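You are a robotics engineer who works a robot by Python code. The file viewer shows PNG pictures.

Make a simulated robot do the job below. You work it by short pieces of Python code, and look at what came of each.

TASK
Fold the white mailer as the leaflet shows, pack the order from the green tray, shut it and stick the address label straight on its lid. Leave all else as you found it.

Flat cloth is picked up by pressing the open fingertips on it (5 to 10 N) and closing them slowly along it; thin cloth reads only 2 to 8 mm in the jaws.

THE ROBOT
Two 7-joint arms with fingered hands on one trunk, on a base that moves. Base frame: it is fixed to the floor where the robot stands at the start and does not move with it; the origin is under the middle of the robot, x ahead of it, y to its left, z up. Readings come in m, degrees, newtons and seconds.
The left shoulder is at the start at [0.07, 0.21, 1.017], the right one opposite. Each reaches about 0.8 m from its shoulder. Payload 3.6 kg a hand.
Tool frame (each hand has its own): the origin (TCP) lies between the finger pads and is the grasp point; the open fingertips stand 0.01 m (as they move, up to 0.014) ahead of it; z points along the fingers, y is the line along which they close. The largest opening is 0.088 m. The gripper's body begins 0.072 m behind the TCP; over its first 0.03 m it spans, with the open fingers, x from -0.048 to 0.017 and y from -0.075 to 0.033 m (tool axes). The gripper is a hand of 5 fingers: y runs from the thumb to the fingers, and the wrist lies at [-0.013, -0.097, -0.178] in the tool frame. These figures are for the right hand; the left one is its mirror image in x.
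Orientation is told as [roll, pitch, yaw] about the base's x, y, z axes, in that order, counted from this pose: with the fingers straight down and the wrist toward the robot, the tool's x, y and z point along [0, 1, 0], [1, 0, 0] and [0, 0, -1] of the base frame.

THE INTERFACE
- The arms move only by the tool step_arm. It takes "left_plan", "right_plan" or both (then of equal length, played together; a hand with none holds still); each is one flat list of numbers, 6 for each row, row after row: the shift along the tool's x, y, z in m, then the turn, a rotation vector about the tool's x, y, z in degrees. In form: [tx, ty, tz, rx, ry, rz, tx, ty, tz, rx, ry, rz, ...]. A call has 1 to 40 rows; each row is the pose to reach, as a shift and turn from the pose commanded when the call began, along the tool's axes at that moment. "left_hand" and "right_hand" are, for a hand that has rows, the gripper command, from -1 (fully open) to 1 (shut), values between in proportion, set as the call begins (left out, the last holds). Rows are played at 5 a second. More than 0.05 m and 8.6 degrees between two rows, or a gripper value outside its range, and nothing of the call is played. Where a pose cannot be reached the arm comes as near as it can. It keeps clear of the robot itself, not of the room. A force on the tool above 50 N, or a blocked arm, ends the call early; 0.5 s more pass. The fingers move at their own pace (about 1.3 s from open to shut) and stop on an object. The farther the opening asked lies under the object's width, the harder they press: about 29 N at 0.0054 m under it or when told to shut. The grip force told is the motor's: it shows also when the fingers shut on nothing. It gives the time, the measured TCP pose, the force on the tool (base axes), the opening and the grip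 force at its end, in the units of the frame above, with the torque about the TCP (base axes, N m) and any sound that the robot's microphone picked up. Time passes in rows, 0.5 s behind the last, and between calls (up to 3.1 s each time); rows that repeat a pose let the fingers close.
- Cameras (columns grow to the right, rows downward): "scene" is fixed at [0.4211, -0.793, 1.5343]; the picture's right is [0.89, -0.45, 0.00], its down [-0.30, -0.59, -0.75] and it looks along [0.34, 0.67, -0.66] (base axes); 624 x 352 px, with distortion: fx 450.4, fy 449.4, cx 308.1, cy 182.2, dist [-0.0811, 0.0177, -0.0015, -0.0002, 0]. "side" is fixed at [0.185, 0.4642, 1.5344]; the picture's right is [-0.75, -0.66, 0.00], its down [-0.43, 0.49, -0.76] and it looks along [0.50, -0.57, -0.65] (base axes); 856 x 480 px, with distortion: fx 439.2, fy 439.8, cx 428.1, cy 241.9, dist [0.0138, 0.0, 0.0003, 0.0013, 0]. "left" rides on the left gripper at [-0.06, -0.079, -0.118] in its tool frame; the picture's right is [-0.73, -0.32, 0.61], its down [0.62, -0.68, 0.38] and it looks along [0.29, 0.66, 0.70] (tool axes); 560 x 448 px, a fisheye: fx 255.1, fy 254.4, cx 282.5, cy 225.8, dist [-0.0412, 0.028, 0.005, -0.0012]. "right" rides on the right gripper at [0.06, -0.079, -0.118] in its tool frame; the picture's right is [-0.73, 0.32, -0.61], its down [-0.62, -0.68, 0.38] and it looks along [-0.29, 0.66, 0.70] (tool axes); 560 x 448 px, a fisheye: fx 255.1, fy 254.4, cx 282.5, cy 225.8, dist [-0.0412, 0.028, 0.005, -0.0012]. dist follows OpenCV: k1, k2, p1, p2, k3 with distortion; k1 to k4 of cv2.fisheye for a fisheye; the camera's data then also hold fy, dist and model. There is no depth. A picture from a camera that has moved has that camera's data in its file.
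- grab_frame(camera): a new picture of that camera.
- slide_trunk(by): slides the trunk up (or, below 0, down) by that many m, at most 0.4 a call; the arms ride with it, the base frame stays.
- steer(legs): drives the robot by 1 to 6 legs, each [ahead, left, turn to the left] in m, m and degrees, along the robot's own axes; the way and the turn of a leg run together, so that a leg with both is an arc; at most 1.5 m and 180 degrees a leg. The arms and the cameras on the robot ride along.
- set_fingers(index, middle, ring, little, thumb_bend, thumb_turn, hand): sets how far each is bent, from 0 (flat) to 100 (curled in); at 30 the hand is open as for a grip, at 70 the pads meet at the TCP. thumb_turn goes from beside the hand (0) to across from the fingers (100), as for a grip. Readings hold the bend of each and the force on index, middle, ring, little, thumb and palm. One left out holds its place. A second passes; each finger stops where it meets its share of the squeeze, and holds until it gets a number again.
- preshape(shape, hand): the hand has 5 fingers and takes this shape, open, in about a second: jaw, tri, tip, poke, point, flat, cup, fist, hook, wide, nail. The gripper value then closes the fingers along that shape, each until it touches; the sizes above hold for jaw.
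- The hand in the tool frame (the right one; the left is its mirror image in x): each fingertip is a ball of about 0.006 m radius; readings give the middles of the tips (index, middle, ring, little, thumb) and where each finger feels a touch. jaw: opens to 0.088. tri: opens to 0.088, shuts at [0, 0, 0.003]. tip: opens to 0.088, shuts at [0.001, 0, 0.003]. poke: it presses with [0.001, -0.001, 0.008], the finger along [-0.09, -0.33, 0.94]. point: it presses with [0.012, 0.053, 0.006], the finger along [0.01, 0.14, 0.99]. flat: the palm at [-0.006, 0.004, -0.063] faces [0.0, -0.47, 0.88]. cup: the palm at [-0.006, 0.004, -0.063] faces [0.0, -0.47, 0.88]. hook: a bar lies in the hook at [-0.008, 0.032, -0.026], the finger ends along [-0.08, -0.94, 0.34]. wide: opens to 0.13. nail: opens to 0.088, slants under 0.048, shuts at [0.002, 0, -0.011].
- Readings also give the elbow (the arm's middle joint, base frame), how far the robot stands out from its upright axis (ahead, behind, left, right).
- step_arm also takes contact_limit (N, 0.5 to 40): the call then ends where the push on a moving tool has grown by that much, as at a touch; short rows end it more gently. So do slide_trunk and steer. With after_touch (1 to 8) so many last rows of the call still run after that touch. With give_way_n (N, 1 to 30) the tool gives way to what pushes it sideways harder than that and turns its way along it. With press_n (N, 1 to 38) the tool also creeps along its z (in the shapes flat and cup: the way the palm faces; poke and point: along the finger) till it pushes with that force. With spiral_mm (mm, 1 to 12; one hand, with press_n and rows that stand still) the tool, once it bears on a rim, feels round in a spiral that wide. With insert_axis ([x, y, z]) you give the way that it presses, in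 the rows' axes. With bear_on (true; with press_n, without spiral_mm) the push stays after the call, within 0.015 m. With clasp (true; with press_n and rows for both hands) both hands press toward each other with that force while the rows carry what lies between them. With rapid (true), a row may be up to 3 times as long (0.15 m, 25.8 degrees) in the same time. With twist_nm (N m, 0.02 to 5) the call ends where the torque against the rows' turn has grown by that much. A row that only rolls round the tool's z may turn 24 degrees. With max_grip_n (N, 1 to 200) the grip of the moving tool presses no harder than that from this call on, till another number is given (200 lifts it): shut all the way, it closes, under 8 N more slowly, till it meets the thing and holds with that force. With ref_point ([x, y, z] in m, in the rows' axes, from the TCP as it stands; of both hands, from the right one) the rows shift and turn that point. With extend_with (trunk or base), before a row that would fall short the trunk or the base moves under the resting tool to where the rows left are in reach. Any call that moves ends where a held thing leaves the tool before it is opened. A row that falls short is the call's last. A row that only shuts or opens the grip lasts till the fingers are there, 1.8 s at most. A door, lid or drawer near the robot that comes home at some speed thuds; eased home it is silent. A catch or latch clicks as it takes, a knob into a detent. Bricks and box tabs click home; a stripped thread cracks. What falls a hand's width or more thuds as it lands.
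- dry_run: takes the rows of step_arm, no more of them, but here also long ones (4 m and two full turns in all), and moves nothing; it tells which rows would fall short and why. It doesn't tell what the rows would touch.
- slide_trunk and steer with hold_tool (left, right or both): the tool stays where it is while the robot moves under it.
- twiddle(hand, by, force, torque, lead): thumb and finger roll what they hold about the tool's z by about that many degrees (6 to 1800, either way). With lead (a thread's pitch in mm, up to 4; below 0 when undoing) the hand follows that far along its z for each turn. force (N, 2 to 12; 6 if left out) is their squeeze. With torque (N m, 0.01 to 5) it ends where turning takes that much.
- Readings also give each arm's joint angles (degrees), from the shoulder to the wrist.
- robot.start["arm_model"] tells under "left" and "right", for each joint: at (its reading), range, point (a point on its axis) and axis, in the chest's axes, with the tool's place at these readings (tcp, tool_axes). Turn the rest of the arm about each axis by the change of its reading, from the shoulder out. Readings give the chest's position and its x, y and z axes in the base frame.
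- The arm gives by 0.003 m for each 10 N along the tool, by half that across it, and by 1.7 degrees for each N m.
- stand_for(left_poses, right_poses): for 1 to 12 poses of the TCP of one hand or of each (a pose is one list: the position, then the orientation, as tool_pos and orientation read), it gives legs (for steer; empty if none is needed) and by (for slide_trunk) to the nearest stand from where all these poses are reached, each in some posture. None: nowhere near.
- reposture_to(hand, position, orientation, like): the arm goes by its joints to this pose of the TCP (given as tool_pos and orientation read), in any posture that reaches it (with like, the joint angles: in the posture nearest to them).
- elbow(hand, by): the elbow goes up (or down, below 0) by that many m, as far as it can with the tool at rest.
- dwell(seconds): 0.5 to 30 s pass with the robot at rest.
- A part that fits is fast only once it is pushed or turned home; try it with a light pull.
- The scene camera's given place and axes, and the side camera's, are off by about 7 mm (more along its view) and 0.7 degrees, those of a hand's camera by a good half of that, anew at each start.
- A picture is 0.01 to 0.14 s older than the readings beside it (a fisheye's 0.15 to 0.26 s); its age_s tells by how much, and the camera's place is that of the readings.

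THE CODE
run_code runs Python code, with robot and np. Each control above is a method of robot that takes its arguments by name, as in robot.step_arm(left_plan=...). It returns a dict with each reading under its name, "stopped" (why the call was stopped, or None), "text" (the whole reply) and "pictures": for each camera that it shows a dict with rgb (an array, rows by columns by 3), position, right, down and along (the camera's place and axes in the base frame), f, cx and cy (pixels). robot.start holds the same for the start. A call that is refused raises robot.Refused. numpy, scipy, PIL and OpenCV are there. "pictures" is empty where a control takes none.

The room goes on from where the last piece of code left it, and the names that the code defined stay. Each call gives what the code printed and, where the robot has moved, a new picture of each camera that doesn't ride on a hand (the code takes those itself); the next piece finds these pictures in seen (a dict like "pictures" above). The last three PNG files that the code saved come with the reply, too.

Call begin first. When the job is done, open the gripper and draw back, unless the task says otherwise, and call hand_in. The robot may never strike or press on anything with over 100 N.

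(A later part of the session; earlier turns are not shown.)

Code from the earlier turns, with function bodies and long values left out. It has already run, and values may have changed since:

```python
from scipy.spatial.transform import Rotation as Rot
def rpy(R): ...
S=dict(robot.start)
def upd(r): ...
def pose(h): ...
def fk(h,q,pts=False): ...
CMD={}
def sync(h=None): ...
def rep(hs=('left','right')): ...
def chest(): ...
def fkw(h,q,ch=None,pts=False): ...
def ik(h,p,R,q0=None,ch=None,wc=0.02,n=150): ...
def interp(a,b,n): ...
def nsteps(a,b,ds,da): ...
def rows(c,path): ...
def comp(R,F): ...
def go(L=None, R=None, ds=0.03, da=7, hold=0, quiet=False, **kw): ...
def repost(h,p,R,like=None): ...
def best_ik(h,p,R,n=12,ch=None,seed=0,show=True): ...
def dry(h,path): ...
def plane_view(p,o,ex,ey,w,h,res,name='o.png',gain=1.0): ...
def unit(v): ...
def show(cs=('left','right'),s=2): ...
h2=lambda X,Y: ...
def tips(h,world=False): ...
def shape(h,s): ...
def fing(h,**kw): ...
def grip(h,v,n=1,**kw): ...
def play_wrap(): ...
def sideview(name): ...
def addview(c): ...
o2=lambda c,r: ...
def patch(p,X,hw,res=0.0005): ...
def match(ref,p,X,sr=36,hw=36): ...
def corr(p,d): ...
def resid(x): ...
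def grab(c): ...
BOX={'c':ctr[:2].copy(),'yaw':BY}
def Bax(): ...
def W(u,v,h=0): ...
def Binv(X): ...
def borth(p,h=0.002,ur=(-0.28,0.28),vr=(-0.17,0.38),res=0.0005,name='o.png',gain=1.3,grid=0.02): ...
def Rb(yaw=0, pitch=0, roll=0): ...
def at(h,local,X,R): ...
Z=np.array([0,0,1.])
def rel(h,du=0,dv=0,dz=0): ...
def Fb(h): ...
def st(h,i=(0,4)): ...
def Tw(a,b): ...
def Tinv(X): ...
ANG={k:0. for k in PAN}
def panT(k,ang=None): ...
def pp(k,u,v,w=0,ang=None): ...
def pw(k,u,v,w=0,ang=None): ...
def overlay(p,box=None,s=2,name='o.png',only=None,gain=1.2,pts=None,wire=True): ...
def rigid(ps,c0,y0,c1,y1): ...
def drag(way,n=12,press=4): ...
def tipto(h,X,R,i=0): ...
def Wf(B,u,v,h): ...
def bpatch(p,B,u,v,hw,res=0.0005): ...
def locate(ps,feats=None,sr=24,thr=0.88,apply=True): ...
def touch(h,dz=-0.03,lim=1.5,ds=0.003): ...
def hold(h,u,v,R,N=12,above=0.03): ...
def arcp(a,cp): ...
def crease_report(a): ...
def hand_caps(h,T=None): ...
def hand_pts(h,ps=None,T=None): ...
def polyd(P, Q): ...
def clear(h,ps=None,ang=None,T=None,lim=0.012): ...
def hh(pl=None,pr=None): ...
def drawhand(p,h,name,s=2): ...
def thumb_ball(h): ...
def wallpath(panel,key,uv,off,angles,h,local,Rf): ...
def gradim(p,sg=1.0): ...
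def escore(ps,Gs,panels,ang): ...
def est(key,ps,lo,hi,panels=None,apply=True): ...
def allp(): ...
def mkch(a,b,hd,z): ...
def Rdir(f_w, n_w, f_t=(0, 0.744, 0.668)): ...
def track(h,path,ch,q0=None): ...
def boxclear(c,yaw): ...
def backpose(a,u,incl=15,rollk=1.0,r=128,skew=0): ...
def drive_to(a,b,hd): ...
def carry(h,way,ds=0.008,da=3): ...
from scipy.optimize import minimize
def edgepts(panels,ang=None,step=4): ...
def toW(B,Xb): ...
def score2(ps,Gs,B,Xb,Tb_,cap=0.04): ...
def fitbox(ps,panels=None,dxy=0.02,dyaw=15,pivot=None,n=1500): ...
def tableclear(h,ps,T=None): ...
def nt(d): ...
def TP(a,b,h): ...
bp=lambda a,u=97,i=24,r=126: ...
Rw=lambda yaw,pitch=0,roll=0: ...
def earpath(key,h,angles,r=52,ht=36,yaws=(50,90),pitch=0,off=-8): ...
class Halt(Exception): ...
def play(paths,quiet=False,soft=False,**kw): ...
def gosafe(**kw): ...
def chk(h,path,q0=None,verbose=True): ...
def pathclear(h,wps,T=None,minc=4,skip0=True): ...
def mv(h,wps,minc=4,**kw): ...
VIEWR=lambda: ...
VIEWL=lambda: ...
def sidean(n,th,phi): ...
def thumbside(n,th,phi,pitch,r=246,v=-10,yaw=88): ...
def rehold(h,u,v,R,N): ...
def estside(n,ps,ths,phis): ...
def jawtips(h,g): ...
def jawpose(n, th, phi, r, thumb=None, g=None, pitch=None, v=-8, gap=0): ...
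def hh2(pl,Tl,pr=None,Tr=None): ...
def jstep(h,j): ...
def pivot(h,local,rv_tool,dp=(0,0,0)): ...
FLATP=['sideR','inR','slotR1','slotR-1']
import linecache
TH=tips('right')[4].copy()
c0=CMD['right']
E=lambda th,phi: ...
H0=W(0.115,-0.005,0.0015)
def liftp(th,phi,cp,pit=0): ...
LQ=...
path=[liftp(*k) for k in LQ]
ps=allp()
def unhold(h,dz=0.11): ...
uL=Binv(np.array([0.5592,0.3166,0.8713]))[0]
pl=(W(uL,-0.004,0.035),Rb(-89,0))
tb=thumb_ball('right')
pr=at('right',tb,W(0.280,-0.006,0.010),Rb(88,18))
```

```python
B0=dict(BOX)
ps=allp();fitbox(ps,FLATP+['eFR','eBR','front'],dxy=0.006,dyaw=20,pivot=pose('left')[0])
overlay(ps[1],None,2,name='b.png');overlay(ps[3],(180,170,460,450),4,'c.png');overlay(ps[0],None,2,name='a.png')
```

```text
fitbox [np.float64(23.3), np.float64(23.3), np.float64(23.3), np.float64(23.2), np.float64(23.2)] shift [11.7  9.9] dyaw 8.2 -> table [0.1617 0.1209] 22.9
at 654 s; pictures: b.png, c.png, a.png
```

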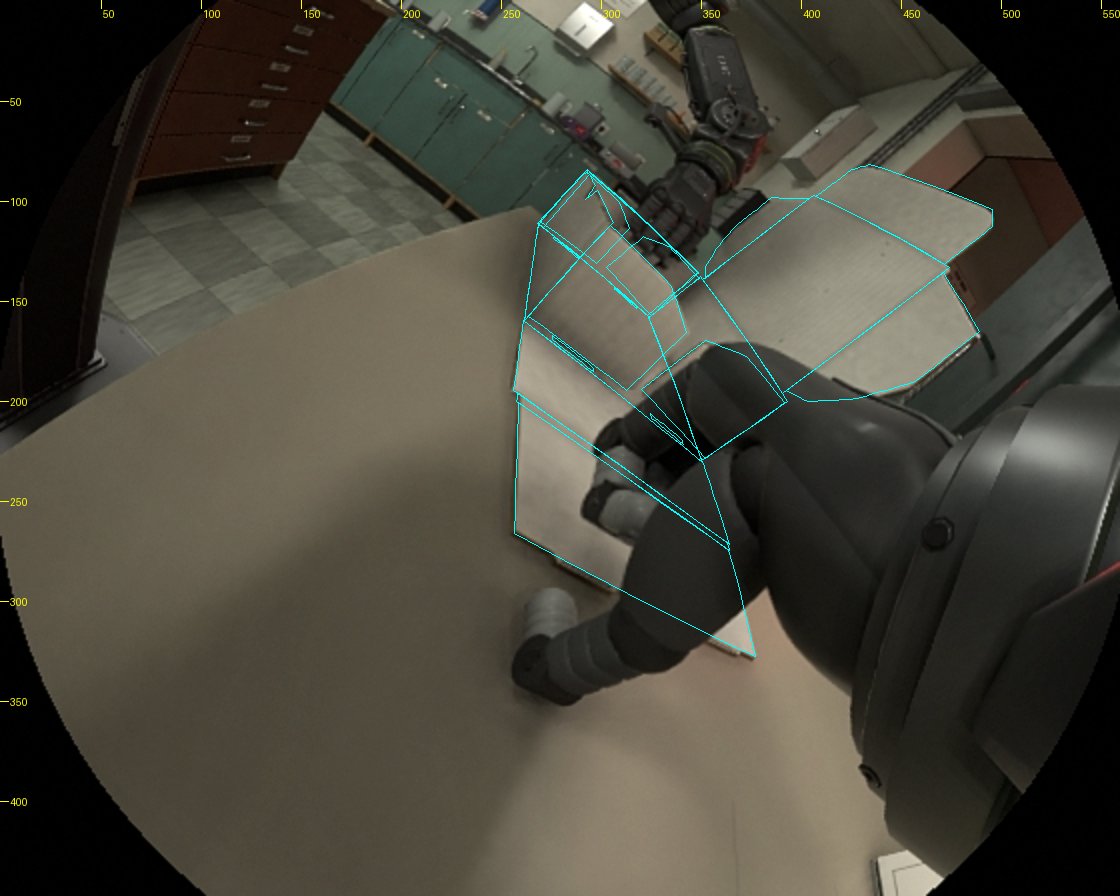

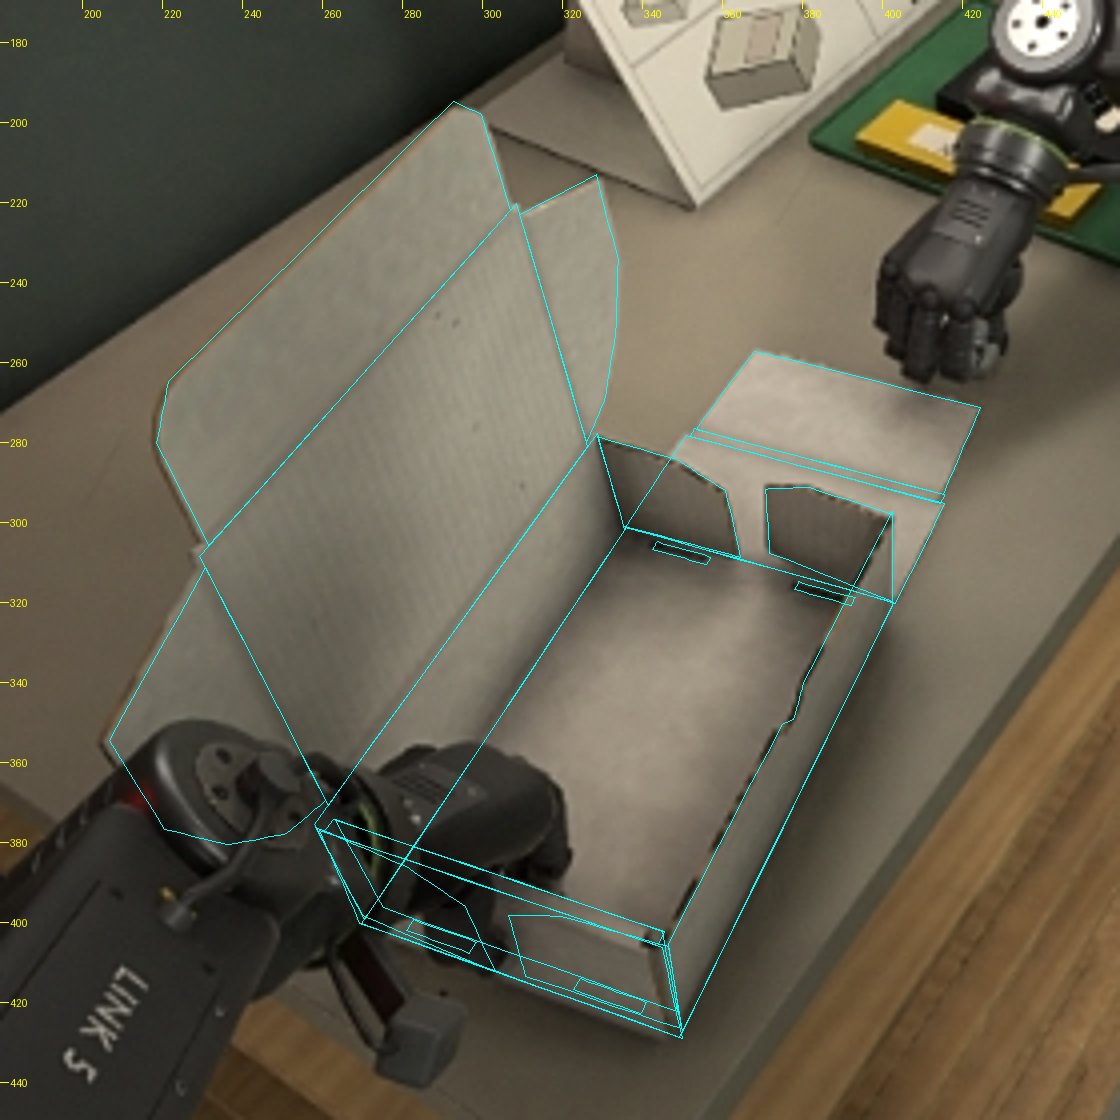

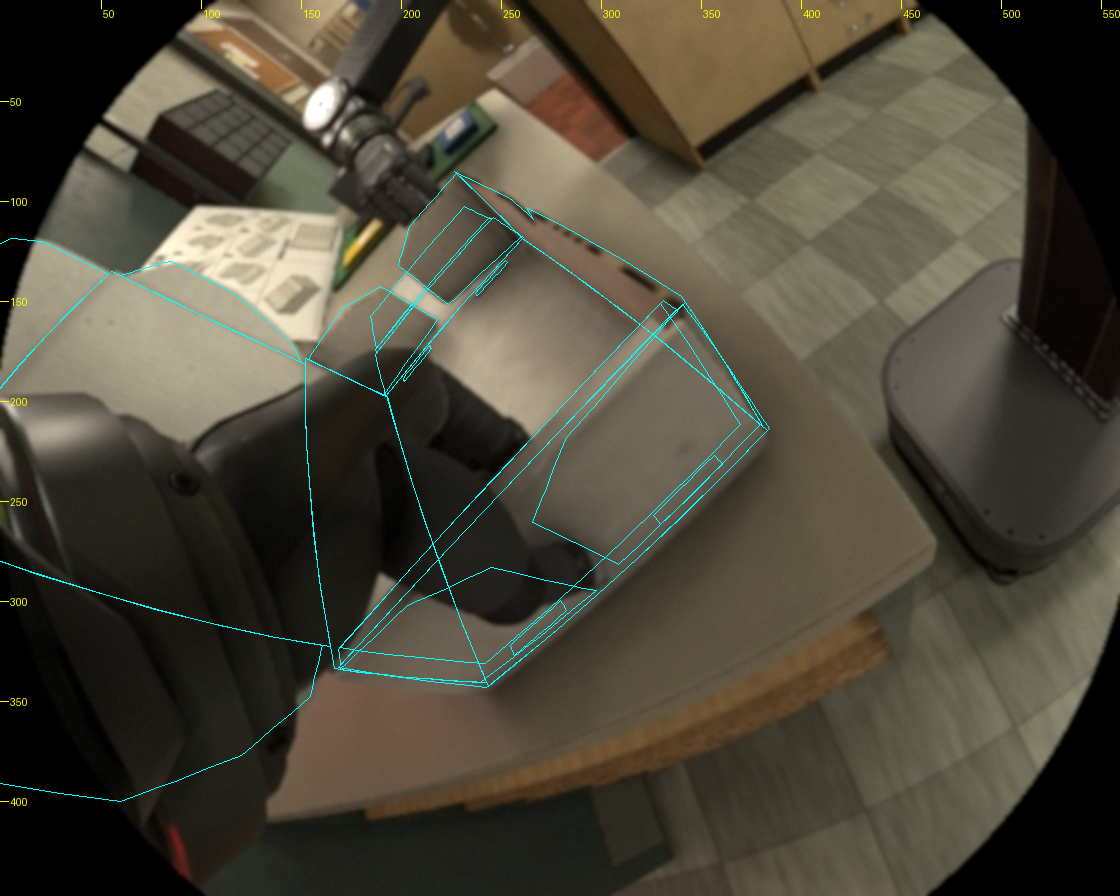

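```python
go(R=rel('right',du=0.03,dz=0.02),quiet=True)
pv=pose('left')[0][:2].copy();t=np.radians(-10);Q=np.array([[np.cos(t),-np.sin(t)],[np.sin(t),np.cos(t)]])
carry('left',[(pv+Q@(BOX['c']-pv),BOX['yaw']-10)])
ps=allp();fitbox(ps,FLATP+['eFR','eBR','front'],dxy=0.004,dyaw=10,pivot=pose('left')[0],n=400)
PL0=CMD['left']
def tiltp(a,p=None):
    p=p or PL0;U,V=Bax();O=W(-0.118,0,0);Q=Rot.from_rotvec(-a*V,degrees=True).as_matrix();return (O+Q@(p[0]-O)+0.001*min(1,a/3)*Z,Q@p[1])
print(Binv(W(-0.118,0,0)+Rot.from_rotvec(-8*Bax()[1],degrees=True).apply(0.37*Bax()[0])))
go(L=tiltp(8),da=2,hold=2,quiet=True);st('left',[0,1,4])
ps=allp();overlay(ps[1],None,2,name='b.png')
```

```text
L p [0.5619 0.319  0.8846] o [0.0, -0.2, -84.3] F [-0.3, 0.3, 0.2] w 0.003 g 19.6 ff [12.8, 4.7, 0.1, 0.1, 17.6, 0.1] q [95, 44, -121, 93, -46, 43, 106]
fitbox [np.float64(23.2), np.float64(23.2), np.float64(23.2), np.float64(23.2), np.float64(23.2)] shift [10.6  1.5] dyaw 4.1 -> table [0.1656 0.1122] 17.0
[0.2484 0.     0.0515]
l tips [[-113.0, -11.1, 31.6], [-111.0, 3.8, 32.5], [-128.8, -3.6, 30.2]] F [-0.4  0.5  0.2] ff [12.3, 4.8, 0.9, 1.6, 19.7, 0.1] bend [69.0, 70.0, 71.0, 71.0, 66.0, 100.0]
at 658 s; pictures: scene, side, b.png
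```

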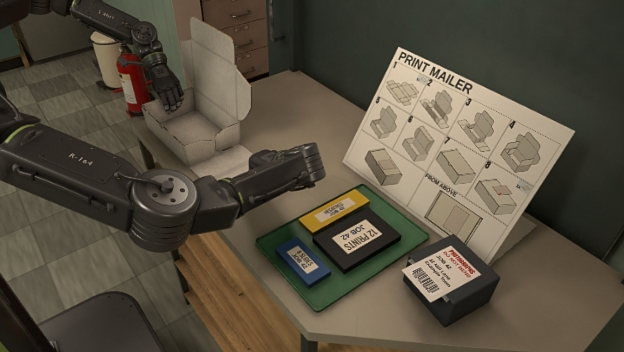

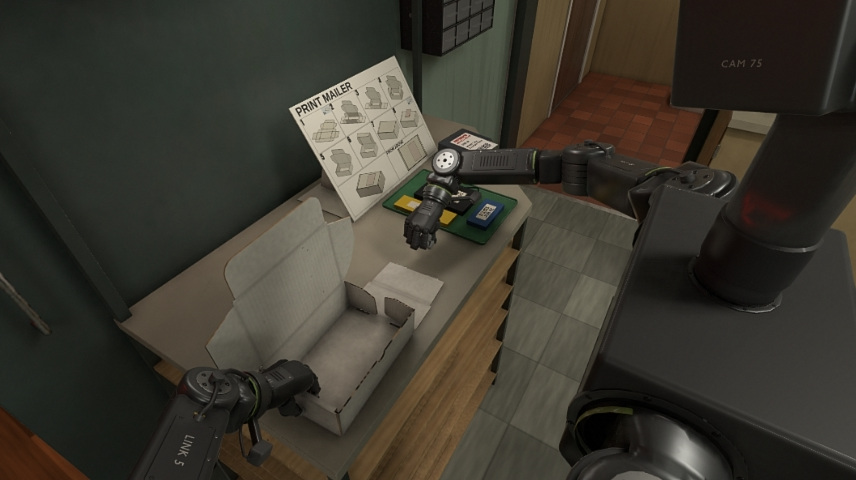

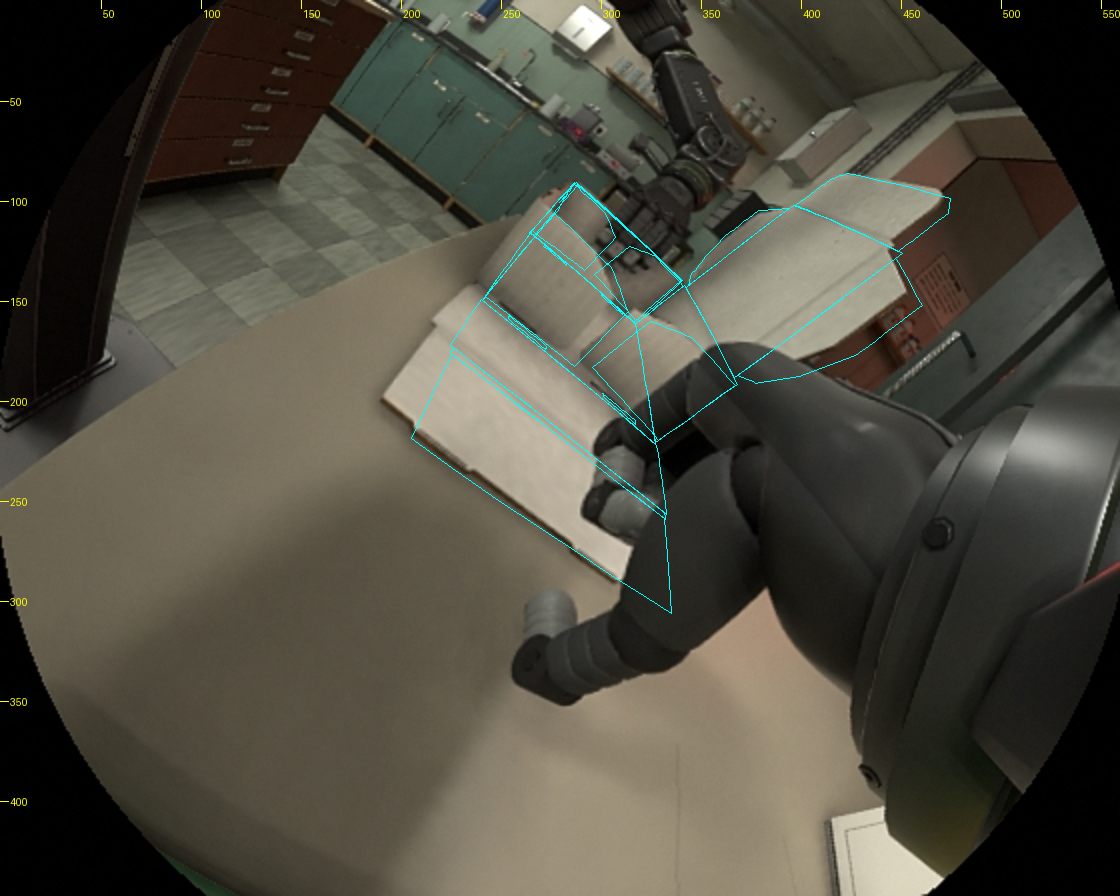

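```python
def fit6(ps,panels,x0=None,n=300,sp=(2,2,1,4,3,2),extra=None):
    # x: du,dv,dz (mm), yaw, tilt about v (right end up), tilt about u (deg)
    Xb,Tb_=edgepts(panels);G2=[gradim(p,2.0) for p in ps];G1=[gradim(p,1.0) for p in ps];O=np.array([-0.118,0,0]);rng=np.random.default_rng(0)
    def T(x):
        Q=Rot.from_euler('zyx',[x[3],-x[4],x[5]],degrees=True).as_matrix();return (lambda X:(X-O)@Q.T+O+x[:3]/1000),Q
    def sc(x,G,*a):
        f,Q=T(x);return score2(ps,G,BOX,f(Xb),Tb_@Q.T,*a)
    x0=np.zeros(6) if x0 is None else np.array(x0,float);C=x0+rng.normal(0,1,(n,6))*sp;s=[sc(x,G2,0.025) for x in C];res=[]
    for i in np.argsort(s)[::-1][:4]:
        r=minimize(lambda x:-sc(x,G1),C[i],method='Nelder-Mead',options=dict(initial_simplex=C[i]+np.r_[np.zeros((1,6)),np.eye(6)],xatol=.05,fatol=1e-5));res.append((r.fun,r.x))
    res.sort(key=lambda t:t[0])
    for f,x in res: print(round(-f*1000,1),np.round(x,1))
    return res[0][1],T(res[0][1])[0]
x,f6=fit6(ps,FLATP+['eFR','eBR','front','wingR','tuck','wingL'],x0=[0,0,0,-2,3,0],n=1000)
print(np.round(f6(np.array([[0.257,-0.07,0],[0.257,0.07,0]]))*1000))
```

```text
26.0 [-4.9  1.  -1.8 -3.   0.4 -0.1]
26.0 [-4.9 -0.6 -0.8 -2.7  0.1 -0.3]
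26.0 [-4.4  0.9 -1.7 -3.   0.4 -0.1]
26.0 [-3.5 -0.4 -0.6 -2.7  0.2 -0.3]
[[248. -89.   1.]
 [255.  51.   1.]]
at 658 s; pictures: none, as the robot has not moved
```

```python
c=f6(np.zeros((1,3)))[0];BOX['c']=W(c[0],c[1],0)[:2];BOX['yaw']+=x[3]
grip('left',1,2,max_grip_n=30)
go(L=pivot('left',[0,0,0],[-7,0,0],dp=0.001*Z-0.002*Bax()[0]),da=2,hold=2,quiet=True);st('left',[0,1,4]);print(rpy(pose('left')[1]))
ps=allp()
x,f6=fit6(ps,FLATP+['eFR','eBR','front','wingR','tuck','wingL'],x0=[0,0,0,0,4,0],n=1000,sp=(2,2,1,3,4,2))
print(np.round(f6(np.array([[0.257,-0.07,0],[0.257,0.07,0]]))*1000))
overlay(ps[1],None,2,name='b.png')
```

```text
l tips [[-108.3, -11.4, 34.4], [-108.6, -2.5, 34.1], [-124.4, -4.8, 30.8]] F [-0.2 -0.1 -0.9] ff [16.3, 9.9, 1.9, 2.1, 29.3, 0.1] bend [69.0, 70.0, 71.0, 72.0, 65.0, 100.0]
[  1.7 -14.9 -84.5]
26.8 [ 1.3 -3.8 -0.5  1.   6.8 -1.8]
26.8 [ 0.6 -3.2 -0.9  0.9  6.9 -1.6]
26.8 [ 0.9 -1.7 -1.7  0.6  7.1 -1.3]
26.8 [ 2.4 -1.7 -2.3  0.6  7.3 -1.4]
[[257. -66.  46.]
 [254.  74.  42.]]
at 660 s; pictures: scene, side, b.png
```

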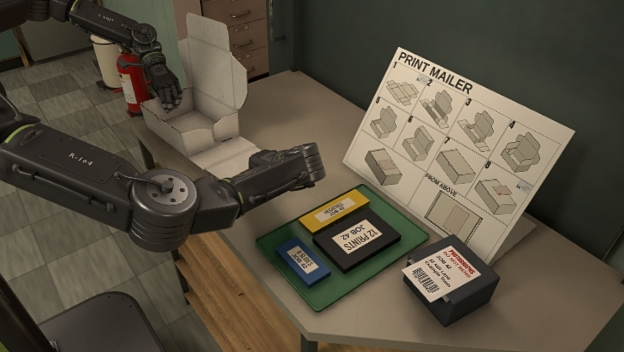

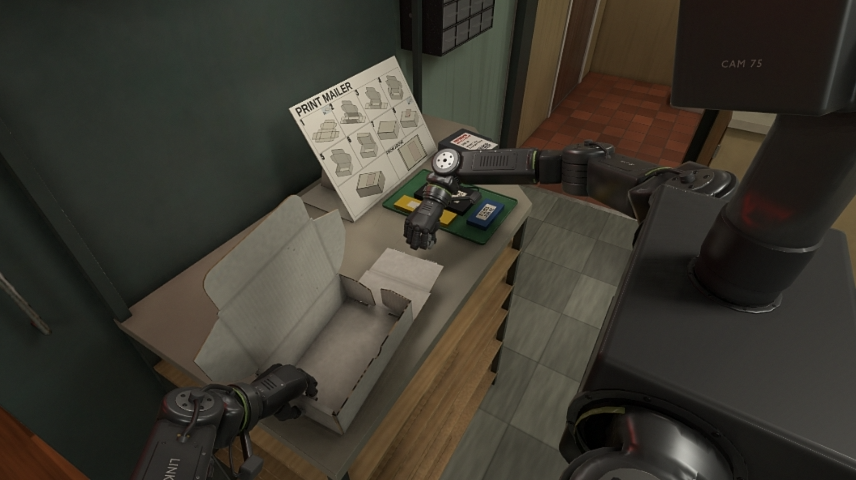

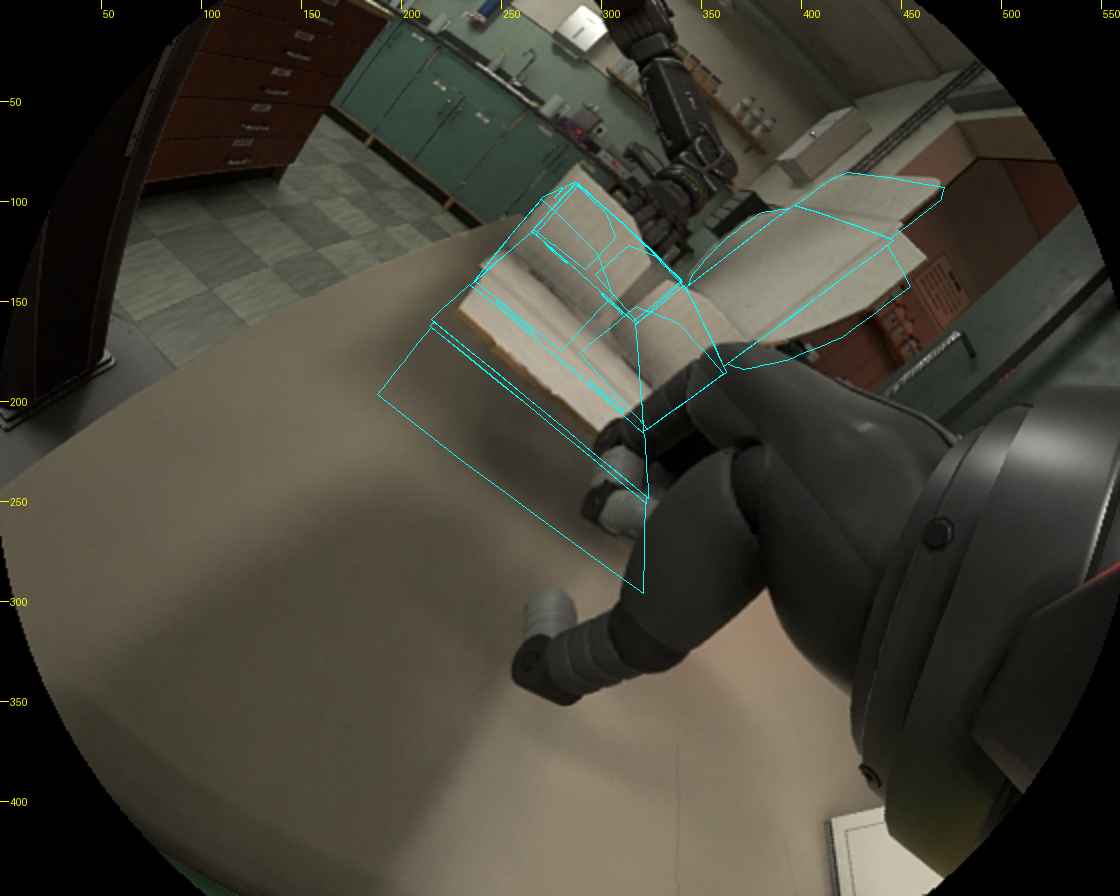

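```python
BOX['yaw']+=0.8
def under(u,h,pit=22): return at('right',tb,W(u,-0.006,h),Rb(88,pit))
X,Rd,N=hand_pts('right',under(0.244,0.028));Xb=Binv(X);N=np.array(N)
m=(Xb[:,0]-Rd<0.262)
for n in sorted(set(N[m])): print(n,round((Xb[m&(N==n),2]-Rd[m&(N==n)]).min()*1000),round((Xb[m&(N==n),2]+Rd[m&(N==n)]).max()*1000),end=' | ')
chk('right',[under(0.32,0.028),under(0.244,0.028)])
go(R=under(0.32,0.028),quiet=True)
overlay(grab('right'),(150,100,400,380),3,name='a.png',wire=False)
r=go(R=under(0.244,0.028),ds=0.006,contact_limit=1.5,quiet=True);st('right',[4])
overlay(grab('right'),(150,100,400,380),3,name='b.png',wire=False)
```

```text
i1 54 106 | i2 47 68 | i3 47 69 | l1 68 111 | l2 60 82 | l3 60 80 | m1 53 107 | m2 46 68 | m3 46 70 | palm 86 119 | r1 56 108 | r2 50 70 | r3 51 75 | t1 52 106 | t2 20 60 | t3 20 36 |     ([53, 52, -62, 65, 131, -78, -96], np.float64(0.0), 3)
    ([48, 48, -58, 76, 124, -69, -86], np.float64(0.0), 11)
r tips [[246.5, -5.2, 25.0]] F [-0.1  0.5  0.3] ff [0.0, 0.0, 0.1, 0.0, 0.0, 0.0] bend [95.0, 93.0, 95.0, 96.0, 38.0, 100.0]
at 664 s; pictures: scene, side, a.png, b.png
```

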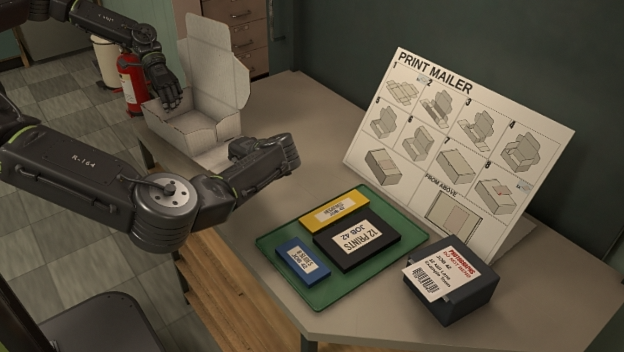

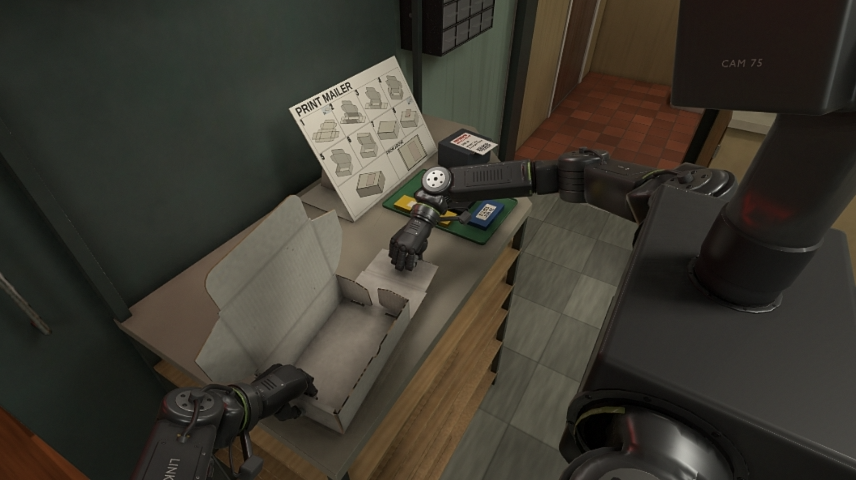

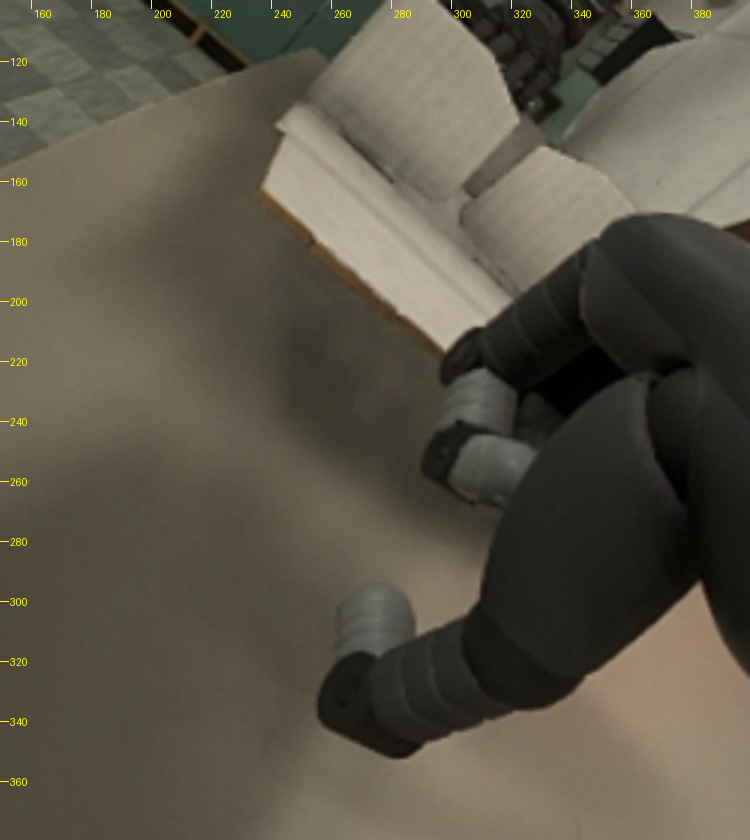

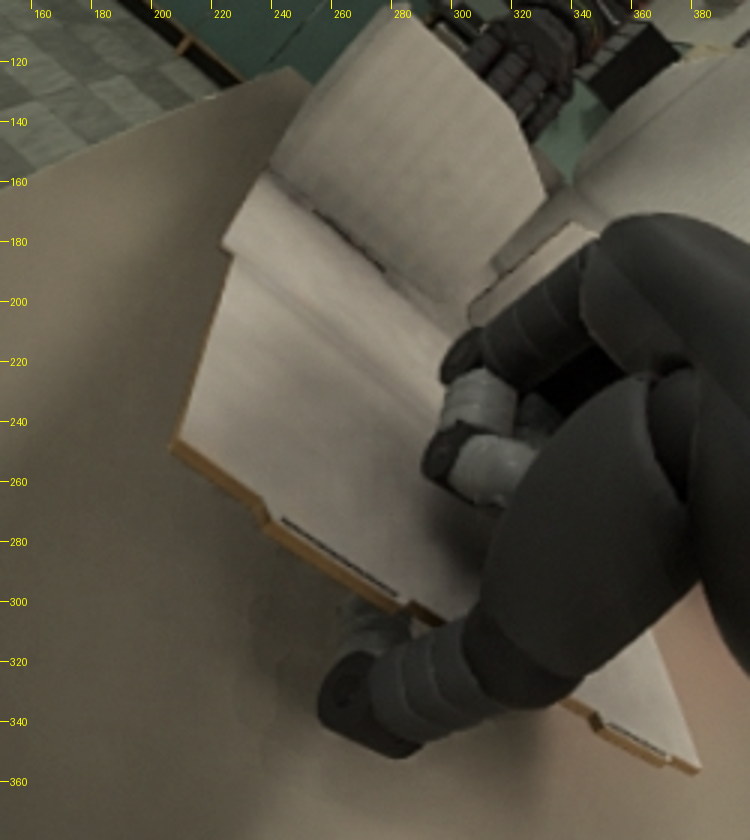

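```python
go(L=pivot('left',[0,0,0],[7,0,0],dp=-0.001*Z+0.001*Bax()[0]),R=under(0.242,0.014,20),da=2,ds=0.004,hold=1,quiet=True);st('left',[0,4]);st('right',[4])
r=grip('left',0.3,2,soft=True)
go(L=(CMD['left'][0],Rb(-89,3)),quiet=True)
go(L=rel('left',dz=0.085),ds=0.02,quiet=True)
ps=allp();ANG.update(sidean('R',6,4))
fitbox(ps,['slotR1','slotR-1','eFR','eBR','front','wingR','tuck','wingL'],dxy=0.005,dyaw=6,n=600)
overlay(ps[0],None,2,name='a.png');overlay(ps[1],(150,100,400,380),3,name='b.png')
```

```text
l tips [[-108.0, -10.6, 30.4], [-124.3, -4.7, 29.2]] F [ 0.4 -0.  -0.3] ff [17.9, 5.9, 1.9, 0.8, 26.3, 0.0] bend [69.0, 70.0, 71.0, 72.0, 66.0, 100.0]
r tips [[244.5, -5.9, 10.7]] F [-0.1 -0.3  0.1] ff [0.0, 0.0, 0.1, 0.0, 0.2, 0.0] bend [95.0, 93.0, 95.0, 96.0, 38.0, 100.0]
fitbox [np.float64(22.4), np.float64(22.4), np.float64(22.4), np.float64(22.4), np.float64(22.4)] shift [1.1 3.2] dyaw 2.7 -> table [0.1581 0.108 ] 17.4
at 669 s; pictures: scene, side, a.png, b.png
```

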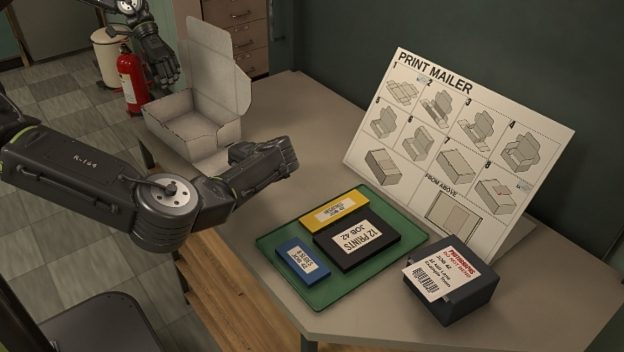

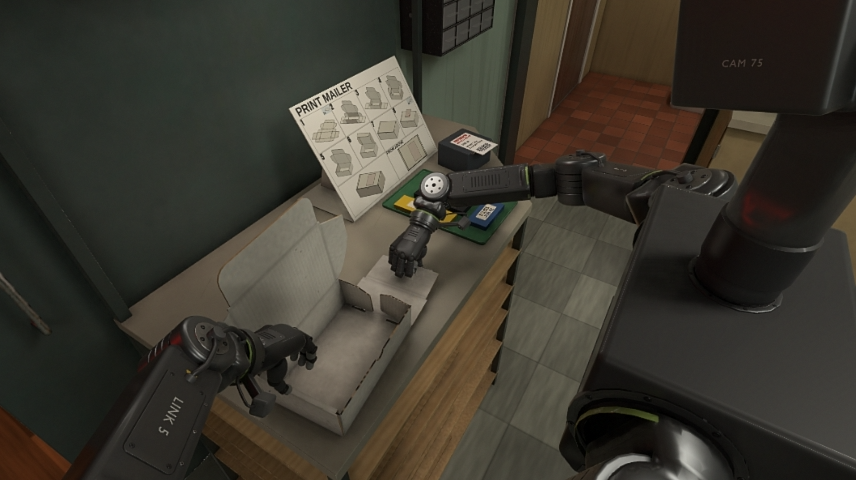

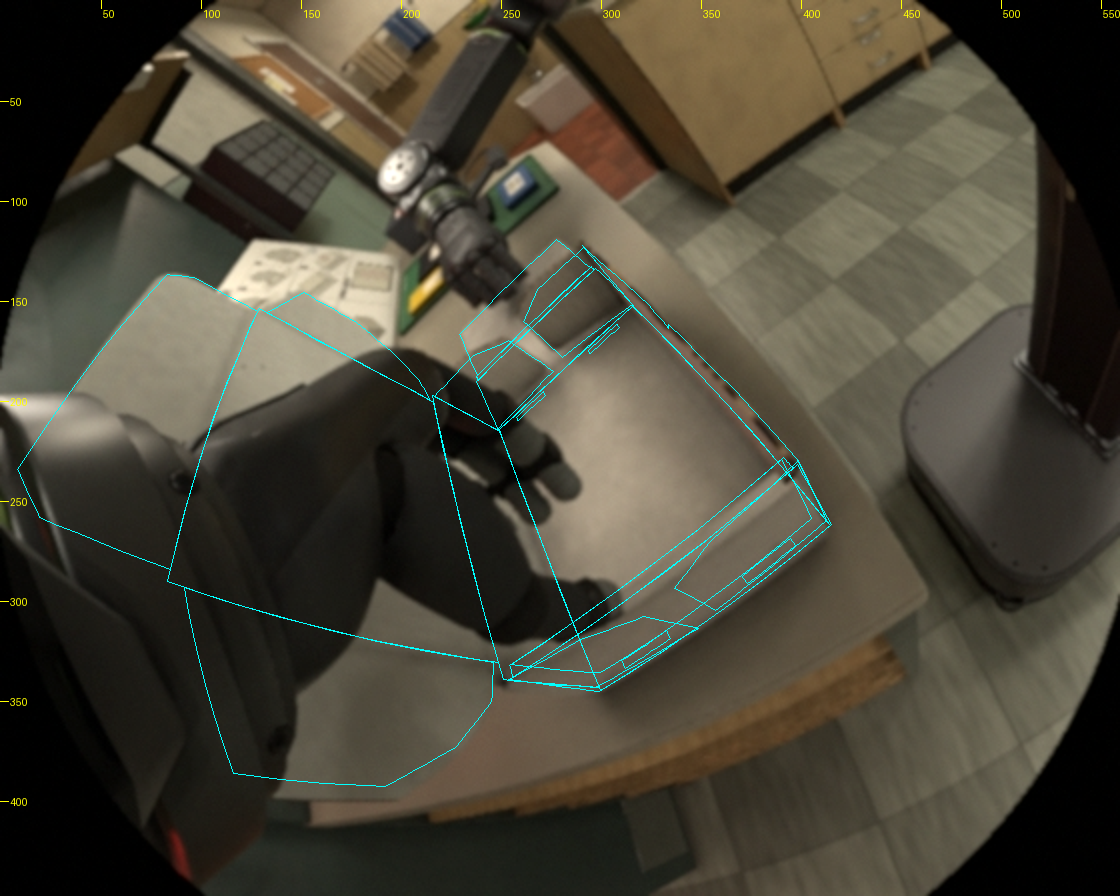

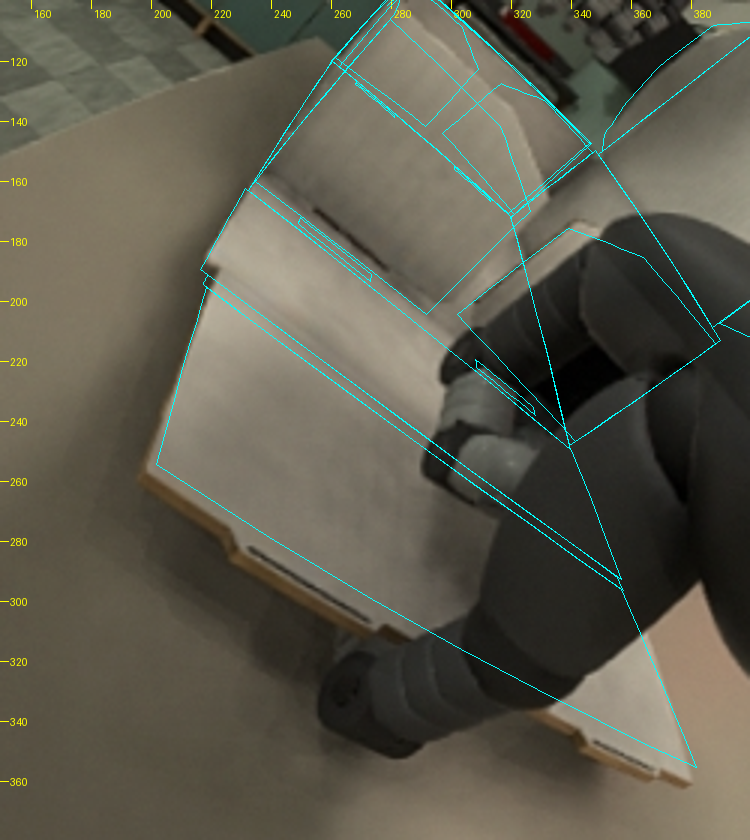

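```python
shape('left','poke')
mv('left',[(W(-0.033,-0.008,0.11),Rb(-75,14))])
hold('left',-0.033,-0.008,Rb(-75,14),17,above=0.024);st('right',[4])
ps=allp()
fitbox(ps,['slotR1','slotR-1','eFR','eBR','front','wingR','tuck','wingL'],dxy=0.005,dyaw=3,n=400)
estside('R',ps,range(0,14,2),range(0,14,2))
overlay(ps[0],None,2,name='a.png');overlay(ps[1],(150,100,400,380),3,name='b.png')
```

```text
(touch stopped in row 6 ()
l tips [[-31.4, -10.3, 5.1]] F [-1.   0.5 16. ] ff [16.6, 0.0, 0.0, 0.0, 0.0, 0.0] bend [70.0, 93.0, 95.0, 96.0, 100.0, 100.0]
r tips [[247.2, -20.9, 11.5]] F [ 0.6 -0.3 -0.2] ff [0.0, 0.0, 0.1, 0.0, 0.5, 0.0] bend [95.0, 93.0, 95.0, 96.0, 38.0, 100.0]
fitbox [np.float64(25.9), np.float64(25.9), np.float64(25.9), np.float64(25.9), np.float64(25.9)] shift [ 1.3 -0.4] dyaw -0.9 -> table [0.1587 0.1092] 16.5
[(np.float64(18.3), 8, 2), (np.float64(18.2), 6, 6), (np.float64(17.9), 12, 12), (np.float64(17.8), 4, 10)]
at 677 s; pictures: scene, side, a.png, b.png
```

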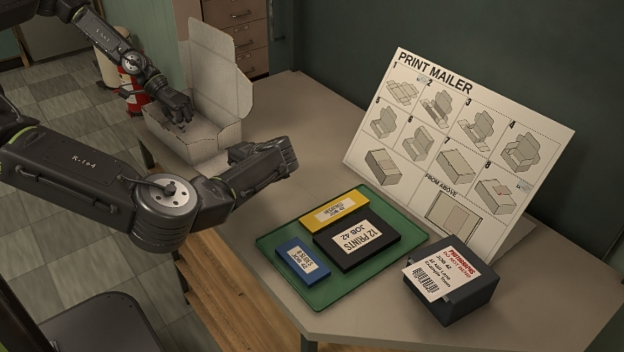

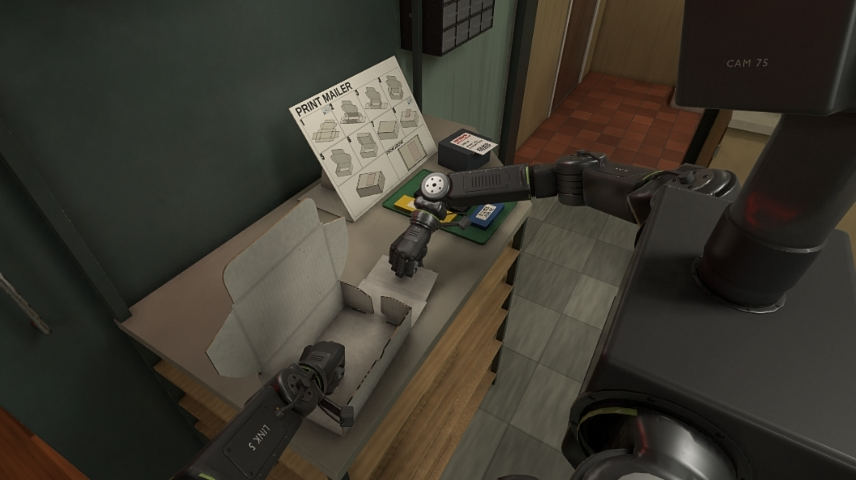

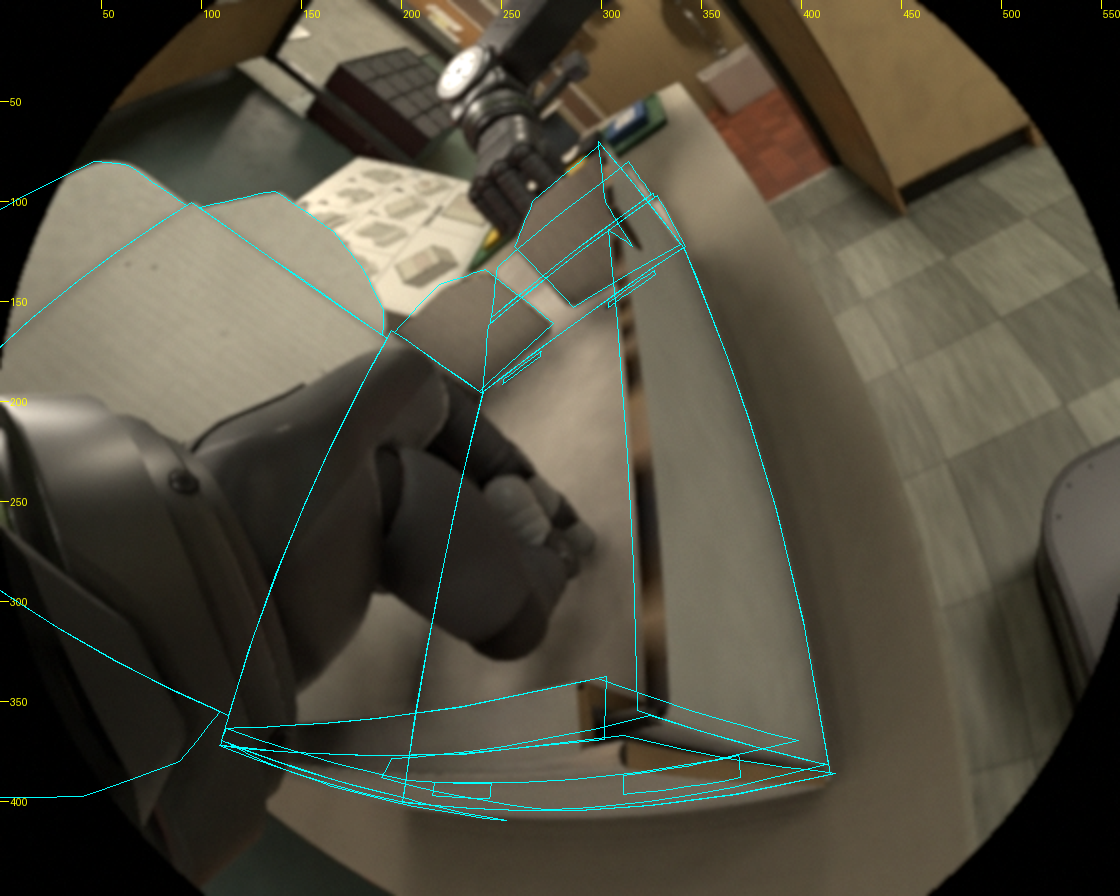

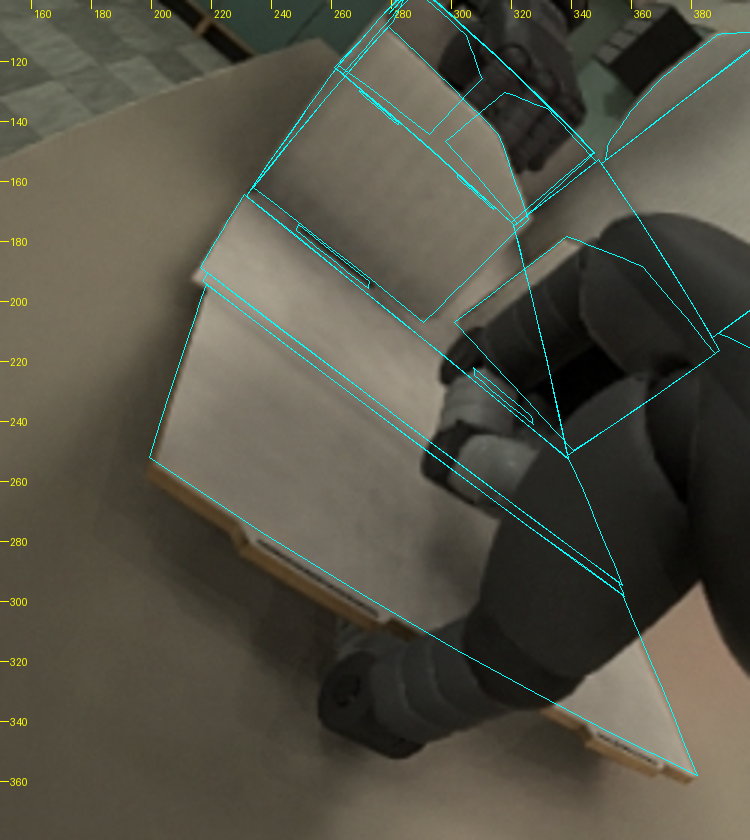

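```python
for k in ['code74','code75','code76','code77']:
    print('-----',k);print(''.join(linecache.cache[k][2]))
SQ=[(7,5,20),(10,9,20),(20,18,20),(30,26,20),(45,27,20),(60,27,20),(77,23,20),(90,26,18),(91,45,14),(91,62,10),(91,80,4),(91,95,0),(91,108,-4)]
TP_=[thumbside('R',*s) for s in SQ]
for s,(p,an) in zip(SQ,TP_): print(s,nt(clear('right',p,an,lim=0.006)),hh2(None,None,p,None))
```

```text
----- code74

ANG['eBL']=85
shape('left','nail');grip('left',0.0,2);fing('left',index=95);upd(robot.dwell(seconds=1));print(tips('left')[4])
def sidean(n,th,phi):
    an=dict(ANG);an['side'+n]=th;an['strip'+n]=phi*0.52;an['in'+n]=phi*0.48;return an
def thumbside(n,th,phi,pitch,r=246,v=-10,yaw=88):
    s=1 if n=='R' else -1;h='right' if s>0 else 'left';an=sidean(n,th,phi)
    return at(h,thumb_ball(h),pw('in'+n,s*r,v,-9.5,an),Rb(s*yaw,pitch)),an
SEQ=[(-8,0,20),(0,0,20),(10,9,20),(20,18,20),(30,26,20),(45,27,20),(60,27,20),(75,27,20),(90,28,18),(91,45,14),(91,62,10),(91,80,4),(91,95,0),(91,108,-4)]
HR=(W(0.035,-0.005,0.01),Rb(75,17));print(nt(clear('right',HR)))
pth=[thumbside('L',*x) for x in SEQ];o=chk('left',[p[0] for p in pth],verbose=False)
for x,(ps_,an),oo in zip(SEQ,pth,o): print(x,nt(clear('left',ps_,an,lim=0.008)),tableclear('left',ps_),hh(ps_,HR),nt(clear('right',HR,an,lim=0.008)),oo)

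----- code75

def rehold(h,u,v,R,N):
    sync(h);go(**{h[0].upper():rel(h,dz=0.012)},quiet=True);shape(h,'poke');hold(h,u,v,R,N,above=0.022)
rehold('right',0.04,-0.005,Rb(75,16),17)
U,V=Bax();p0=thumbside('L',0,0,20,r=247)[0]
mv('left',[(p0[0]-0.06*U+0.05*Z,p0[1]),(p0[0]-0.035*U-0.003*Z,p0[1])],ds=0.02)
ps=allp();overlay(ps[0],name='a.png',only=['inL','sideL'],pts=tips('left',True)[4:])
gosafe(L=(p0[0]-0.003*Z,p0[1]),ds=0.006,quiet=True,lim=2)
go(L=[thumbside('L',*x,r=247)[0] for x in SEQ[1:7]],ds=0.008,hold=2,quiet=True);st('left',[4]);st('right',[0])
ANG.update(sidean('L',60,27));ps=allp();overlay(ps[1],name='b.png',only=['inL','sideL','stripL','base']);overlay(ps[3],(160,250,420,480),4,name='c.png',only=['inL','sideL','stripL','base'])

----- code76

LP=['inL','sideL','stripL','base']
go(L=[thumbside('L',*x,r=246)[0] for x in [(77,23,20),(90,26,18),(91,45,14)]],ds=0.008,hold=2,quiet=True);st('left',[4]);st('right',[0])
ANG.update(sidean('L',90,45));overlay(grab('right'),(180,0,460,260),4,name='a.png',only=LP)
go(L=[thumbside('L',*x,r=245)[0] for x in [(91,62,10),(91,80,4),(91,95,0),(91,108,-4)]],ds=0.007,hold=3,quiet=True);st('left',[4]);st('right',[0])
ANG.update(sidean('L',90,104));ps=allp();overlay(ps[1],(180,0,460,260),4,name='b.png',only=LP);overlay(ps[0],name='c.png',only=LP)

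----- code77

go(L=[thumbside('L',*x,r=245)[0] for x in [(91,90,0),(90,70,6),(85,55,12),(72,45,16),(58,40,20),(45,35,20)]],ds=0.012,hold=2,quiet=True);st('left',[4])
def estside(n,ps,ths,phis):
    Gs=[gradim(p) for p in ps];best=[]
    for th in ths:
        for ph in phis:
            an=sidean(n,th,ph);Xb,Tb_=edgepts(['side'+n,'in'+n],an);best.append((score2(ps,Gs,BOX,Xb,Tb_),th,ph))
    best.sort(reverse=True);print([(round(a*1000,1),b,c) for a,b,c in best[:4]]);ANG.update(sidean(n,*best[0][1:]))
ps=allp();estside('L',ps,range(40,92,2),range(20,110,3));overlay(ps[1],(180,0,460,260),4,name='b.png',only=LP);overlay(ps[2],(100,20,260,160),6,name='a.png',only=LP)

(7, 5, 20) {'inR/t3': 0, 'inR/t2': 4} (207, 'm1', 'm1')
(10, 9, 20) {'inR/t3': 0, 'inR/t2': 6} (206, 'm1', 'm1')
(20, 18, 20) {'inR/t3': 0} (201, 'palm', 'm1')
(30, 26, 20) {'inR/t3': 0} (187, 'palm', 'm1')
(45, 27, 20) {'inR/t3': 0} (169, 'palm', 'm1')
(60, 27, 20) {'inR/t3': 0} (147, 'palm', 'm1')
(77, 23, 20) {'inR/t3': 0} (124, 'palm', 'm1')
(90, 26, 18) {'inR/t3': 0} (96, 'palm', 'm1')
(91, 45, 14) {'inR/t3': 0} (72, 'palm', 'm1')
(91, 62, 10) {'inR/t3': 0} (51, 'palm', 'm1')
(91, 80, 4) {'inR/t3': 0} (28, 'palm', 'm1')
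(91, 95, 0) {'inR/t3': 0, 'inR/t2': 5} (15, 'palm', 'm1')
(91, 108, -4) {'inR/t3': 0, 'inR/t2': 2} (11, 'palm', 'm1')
at 677 s; pictures: none, as the robot has not moved
```

```python
RP=['inR','sideR','stripR','base']
go(R=[thumbside('R',*x,r=246)[0] for x in SQ[1:6]],ds=0.008,hold=1,quiet=True);st('right',[4]);st('left',[0])
go(R=[thumbside('R',*x,r=246)[0] for x in [(77,23,20),(90,26,18),(91,45,14)]],ds=0.008,hold=2,quiet=True);st('right',[4]);st('left',[0])
ANG.update(sidean('R',90,45));ANG['eFR']=90
ps=allp();overlay(ps[0],(130,0,410,260),4,name='a.png',only=RP);overlay(ps[1],name='b.png',only=RP)
```

```text
r tips [[167.0, -9.3, 119.3]] F [ 0.4 -0.1 -0.9] ff [0.1, 0.0, 0.1, 0.0, 0.8, 0.0] bend [95.0, 93.0, 95.0, 96.0, 38.0, 100.0]
l tips [[-31.4, -10.9, 5.6]] F [-0.7  0.7 18.4] ff [18.3, 0.0, 0.1, 0.0, 0.0, 0.0] bend [71.0, 93.0, 95.0, 96.0, 100.0, 100.0]
r tips [[80.9, -10.2, 120.3]] F [ 1.4 -0.7  0.3] ff [0.0, 0.0, 0.0, 0.1, 2.0, 0.0] bend [95.0, 93.0, 95.0, 96.0, 38.0, 100.0]
l tips [[-31.6, -11.6, 5.8]] F [ 0.2  0.6 16.5] ff [16.7, 0.1, 0.0, 0.0, 0.0, 0.0] bend [71.0, 93.0, 95.0, 96.0, 100.0, 100.0]
at 686 s; pictures: scene, side, a.png, b.png
```

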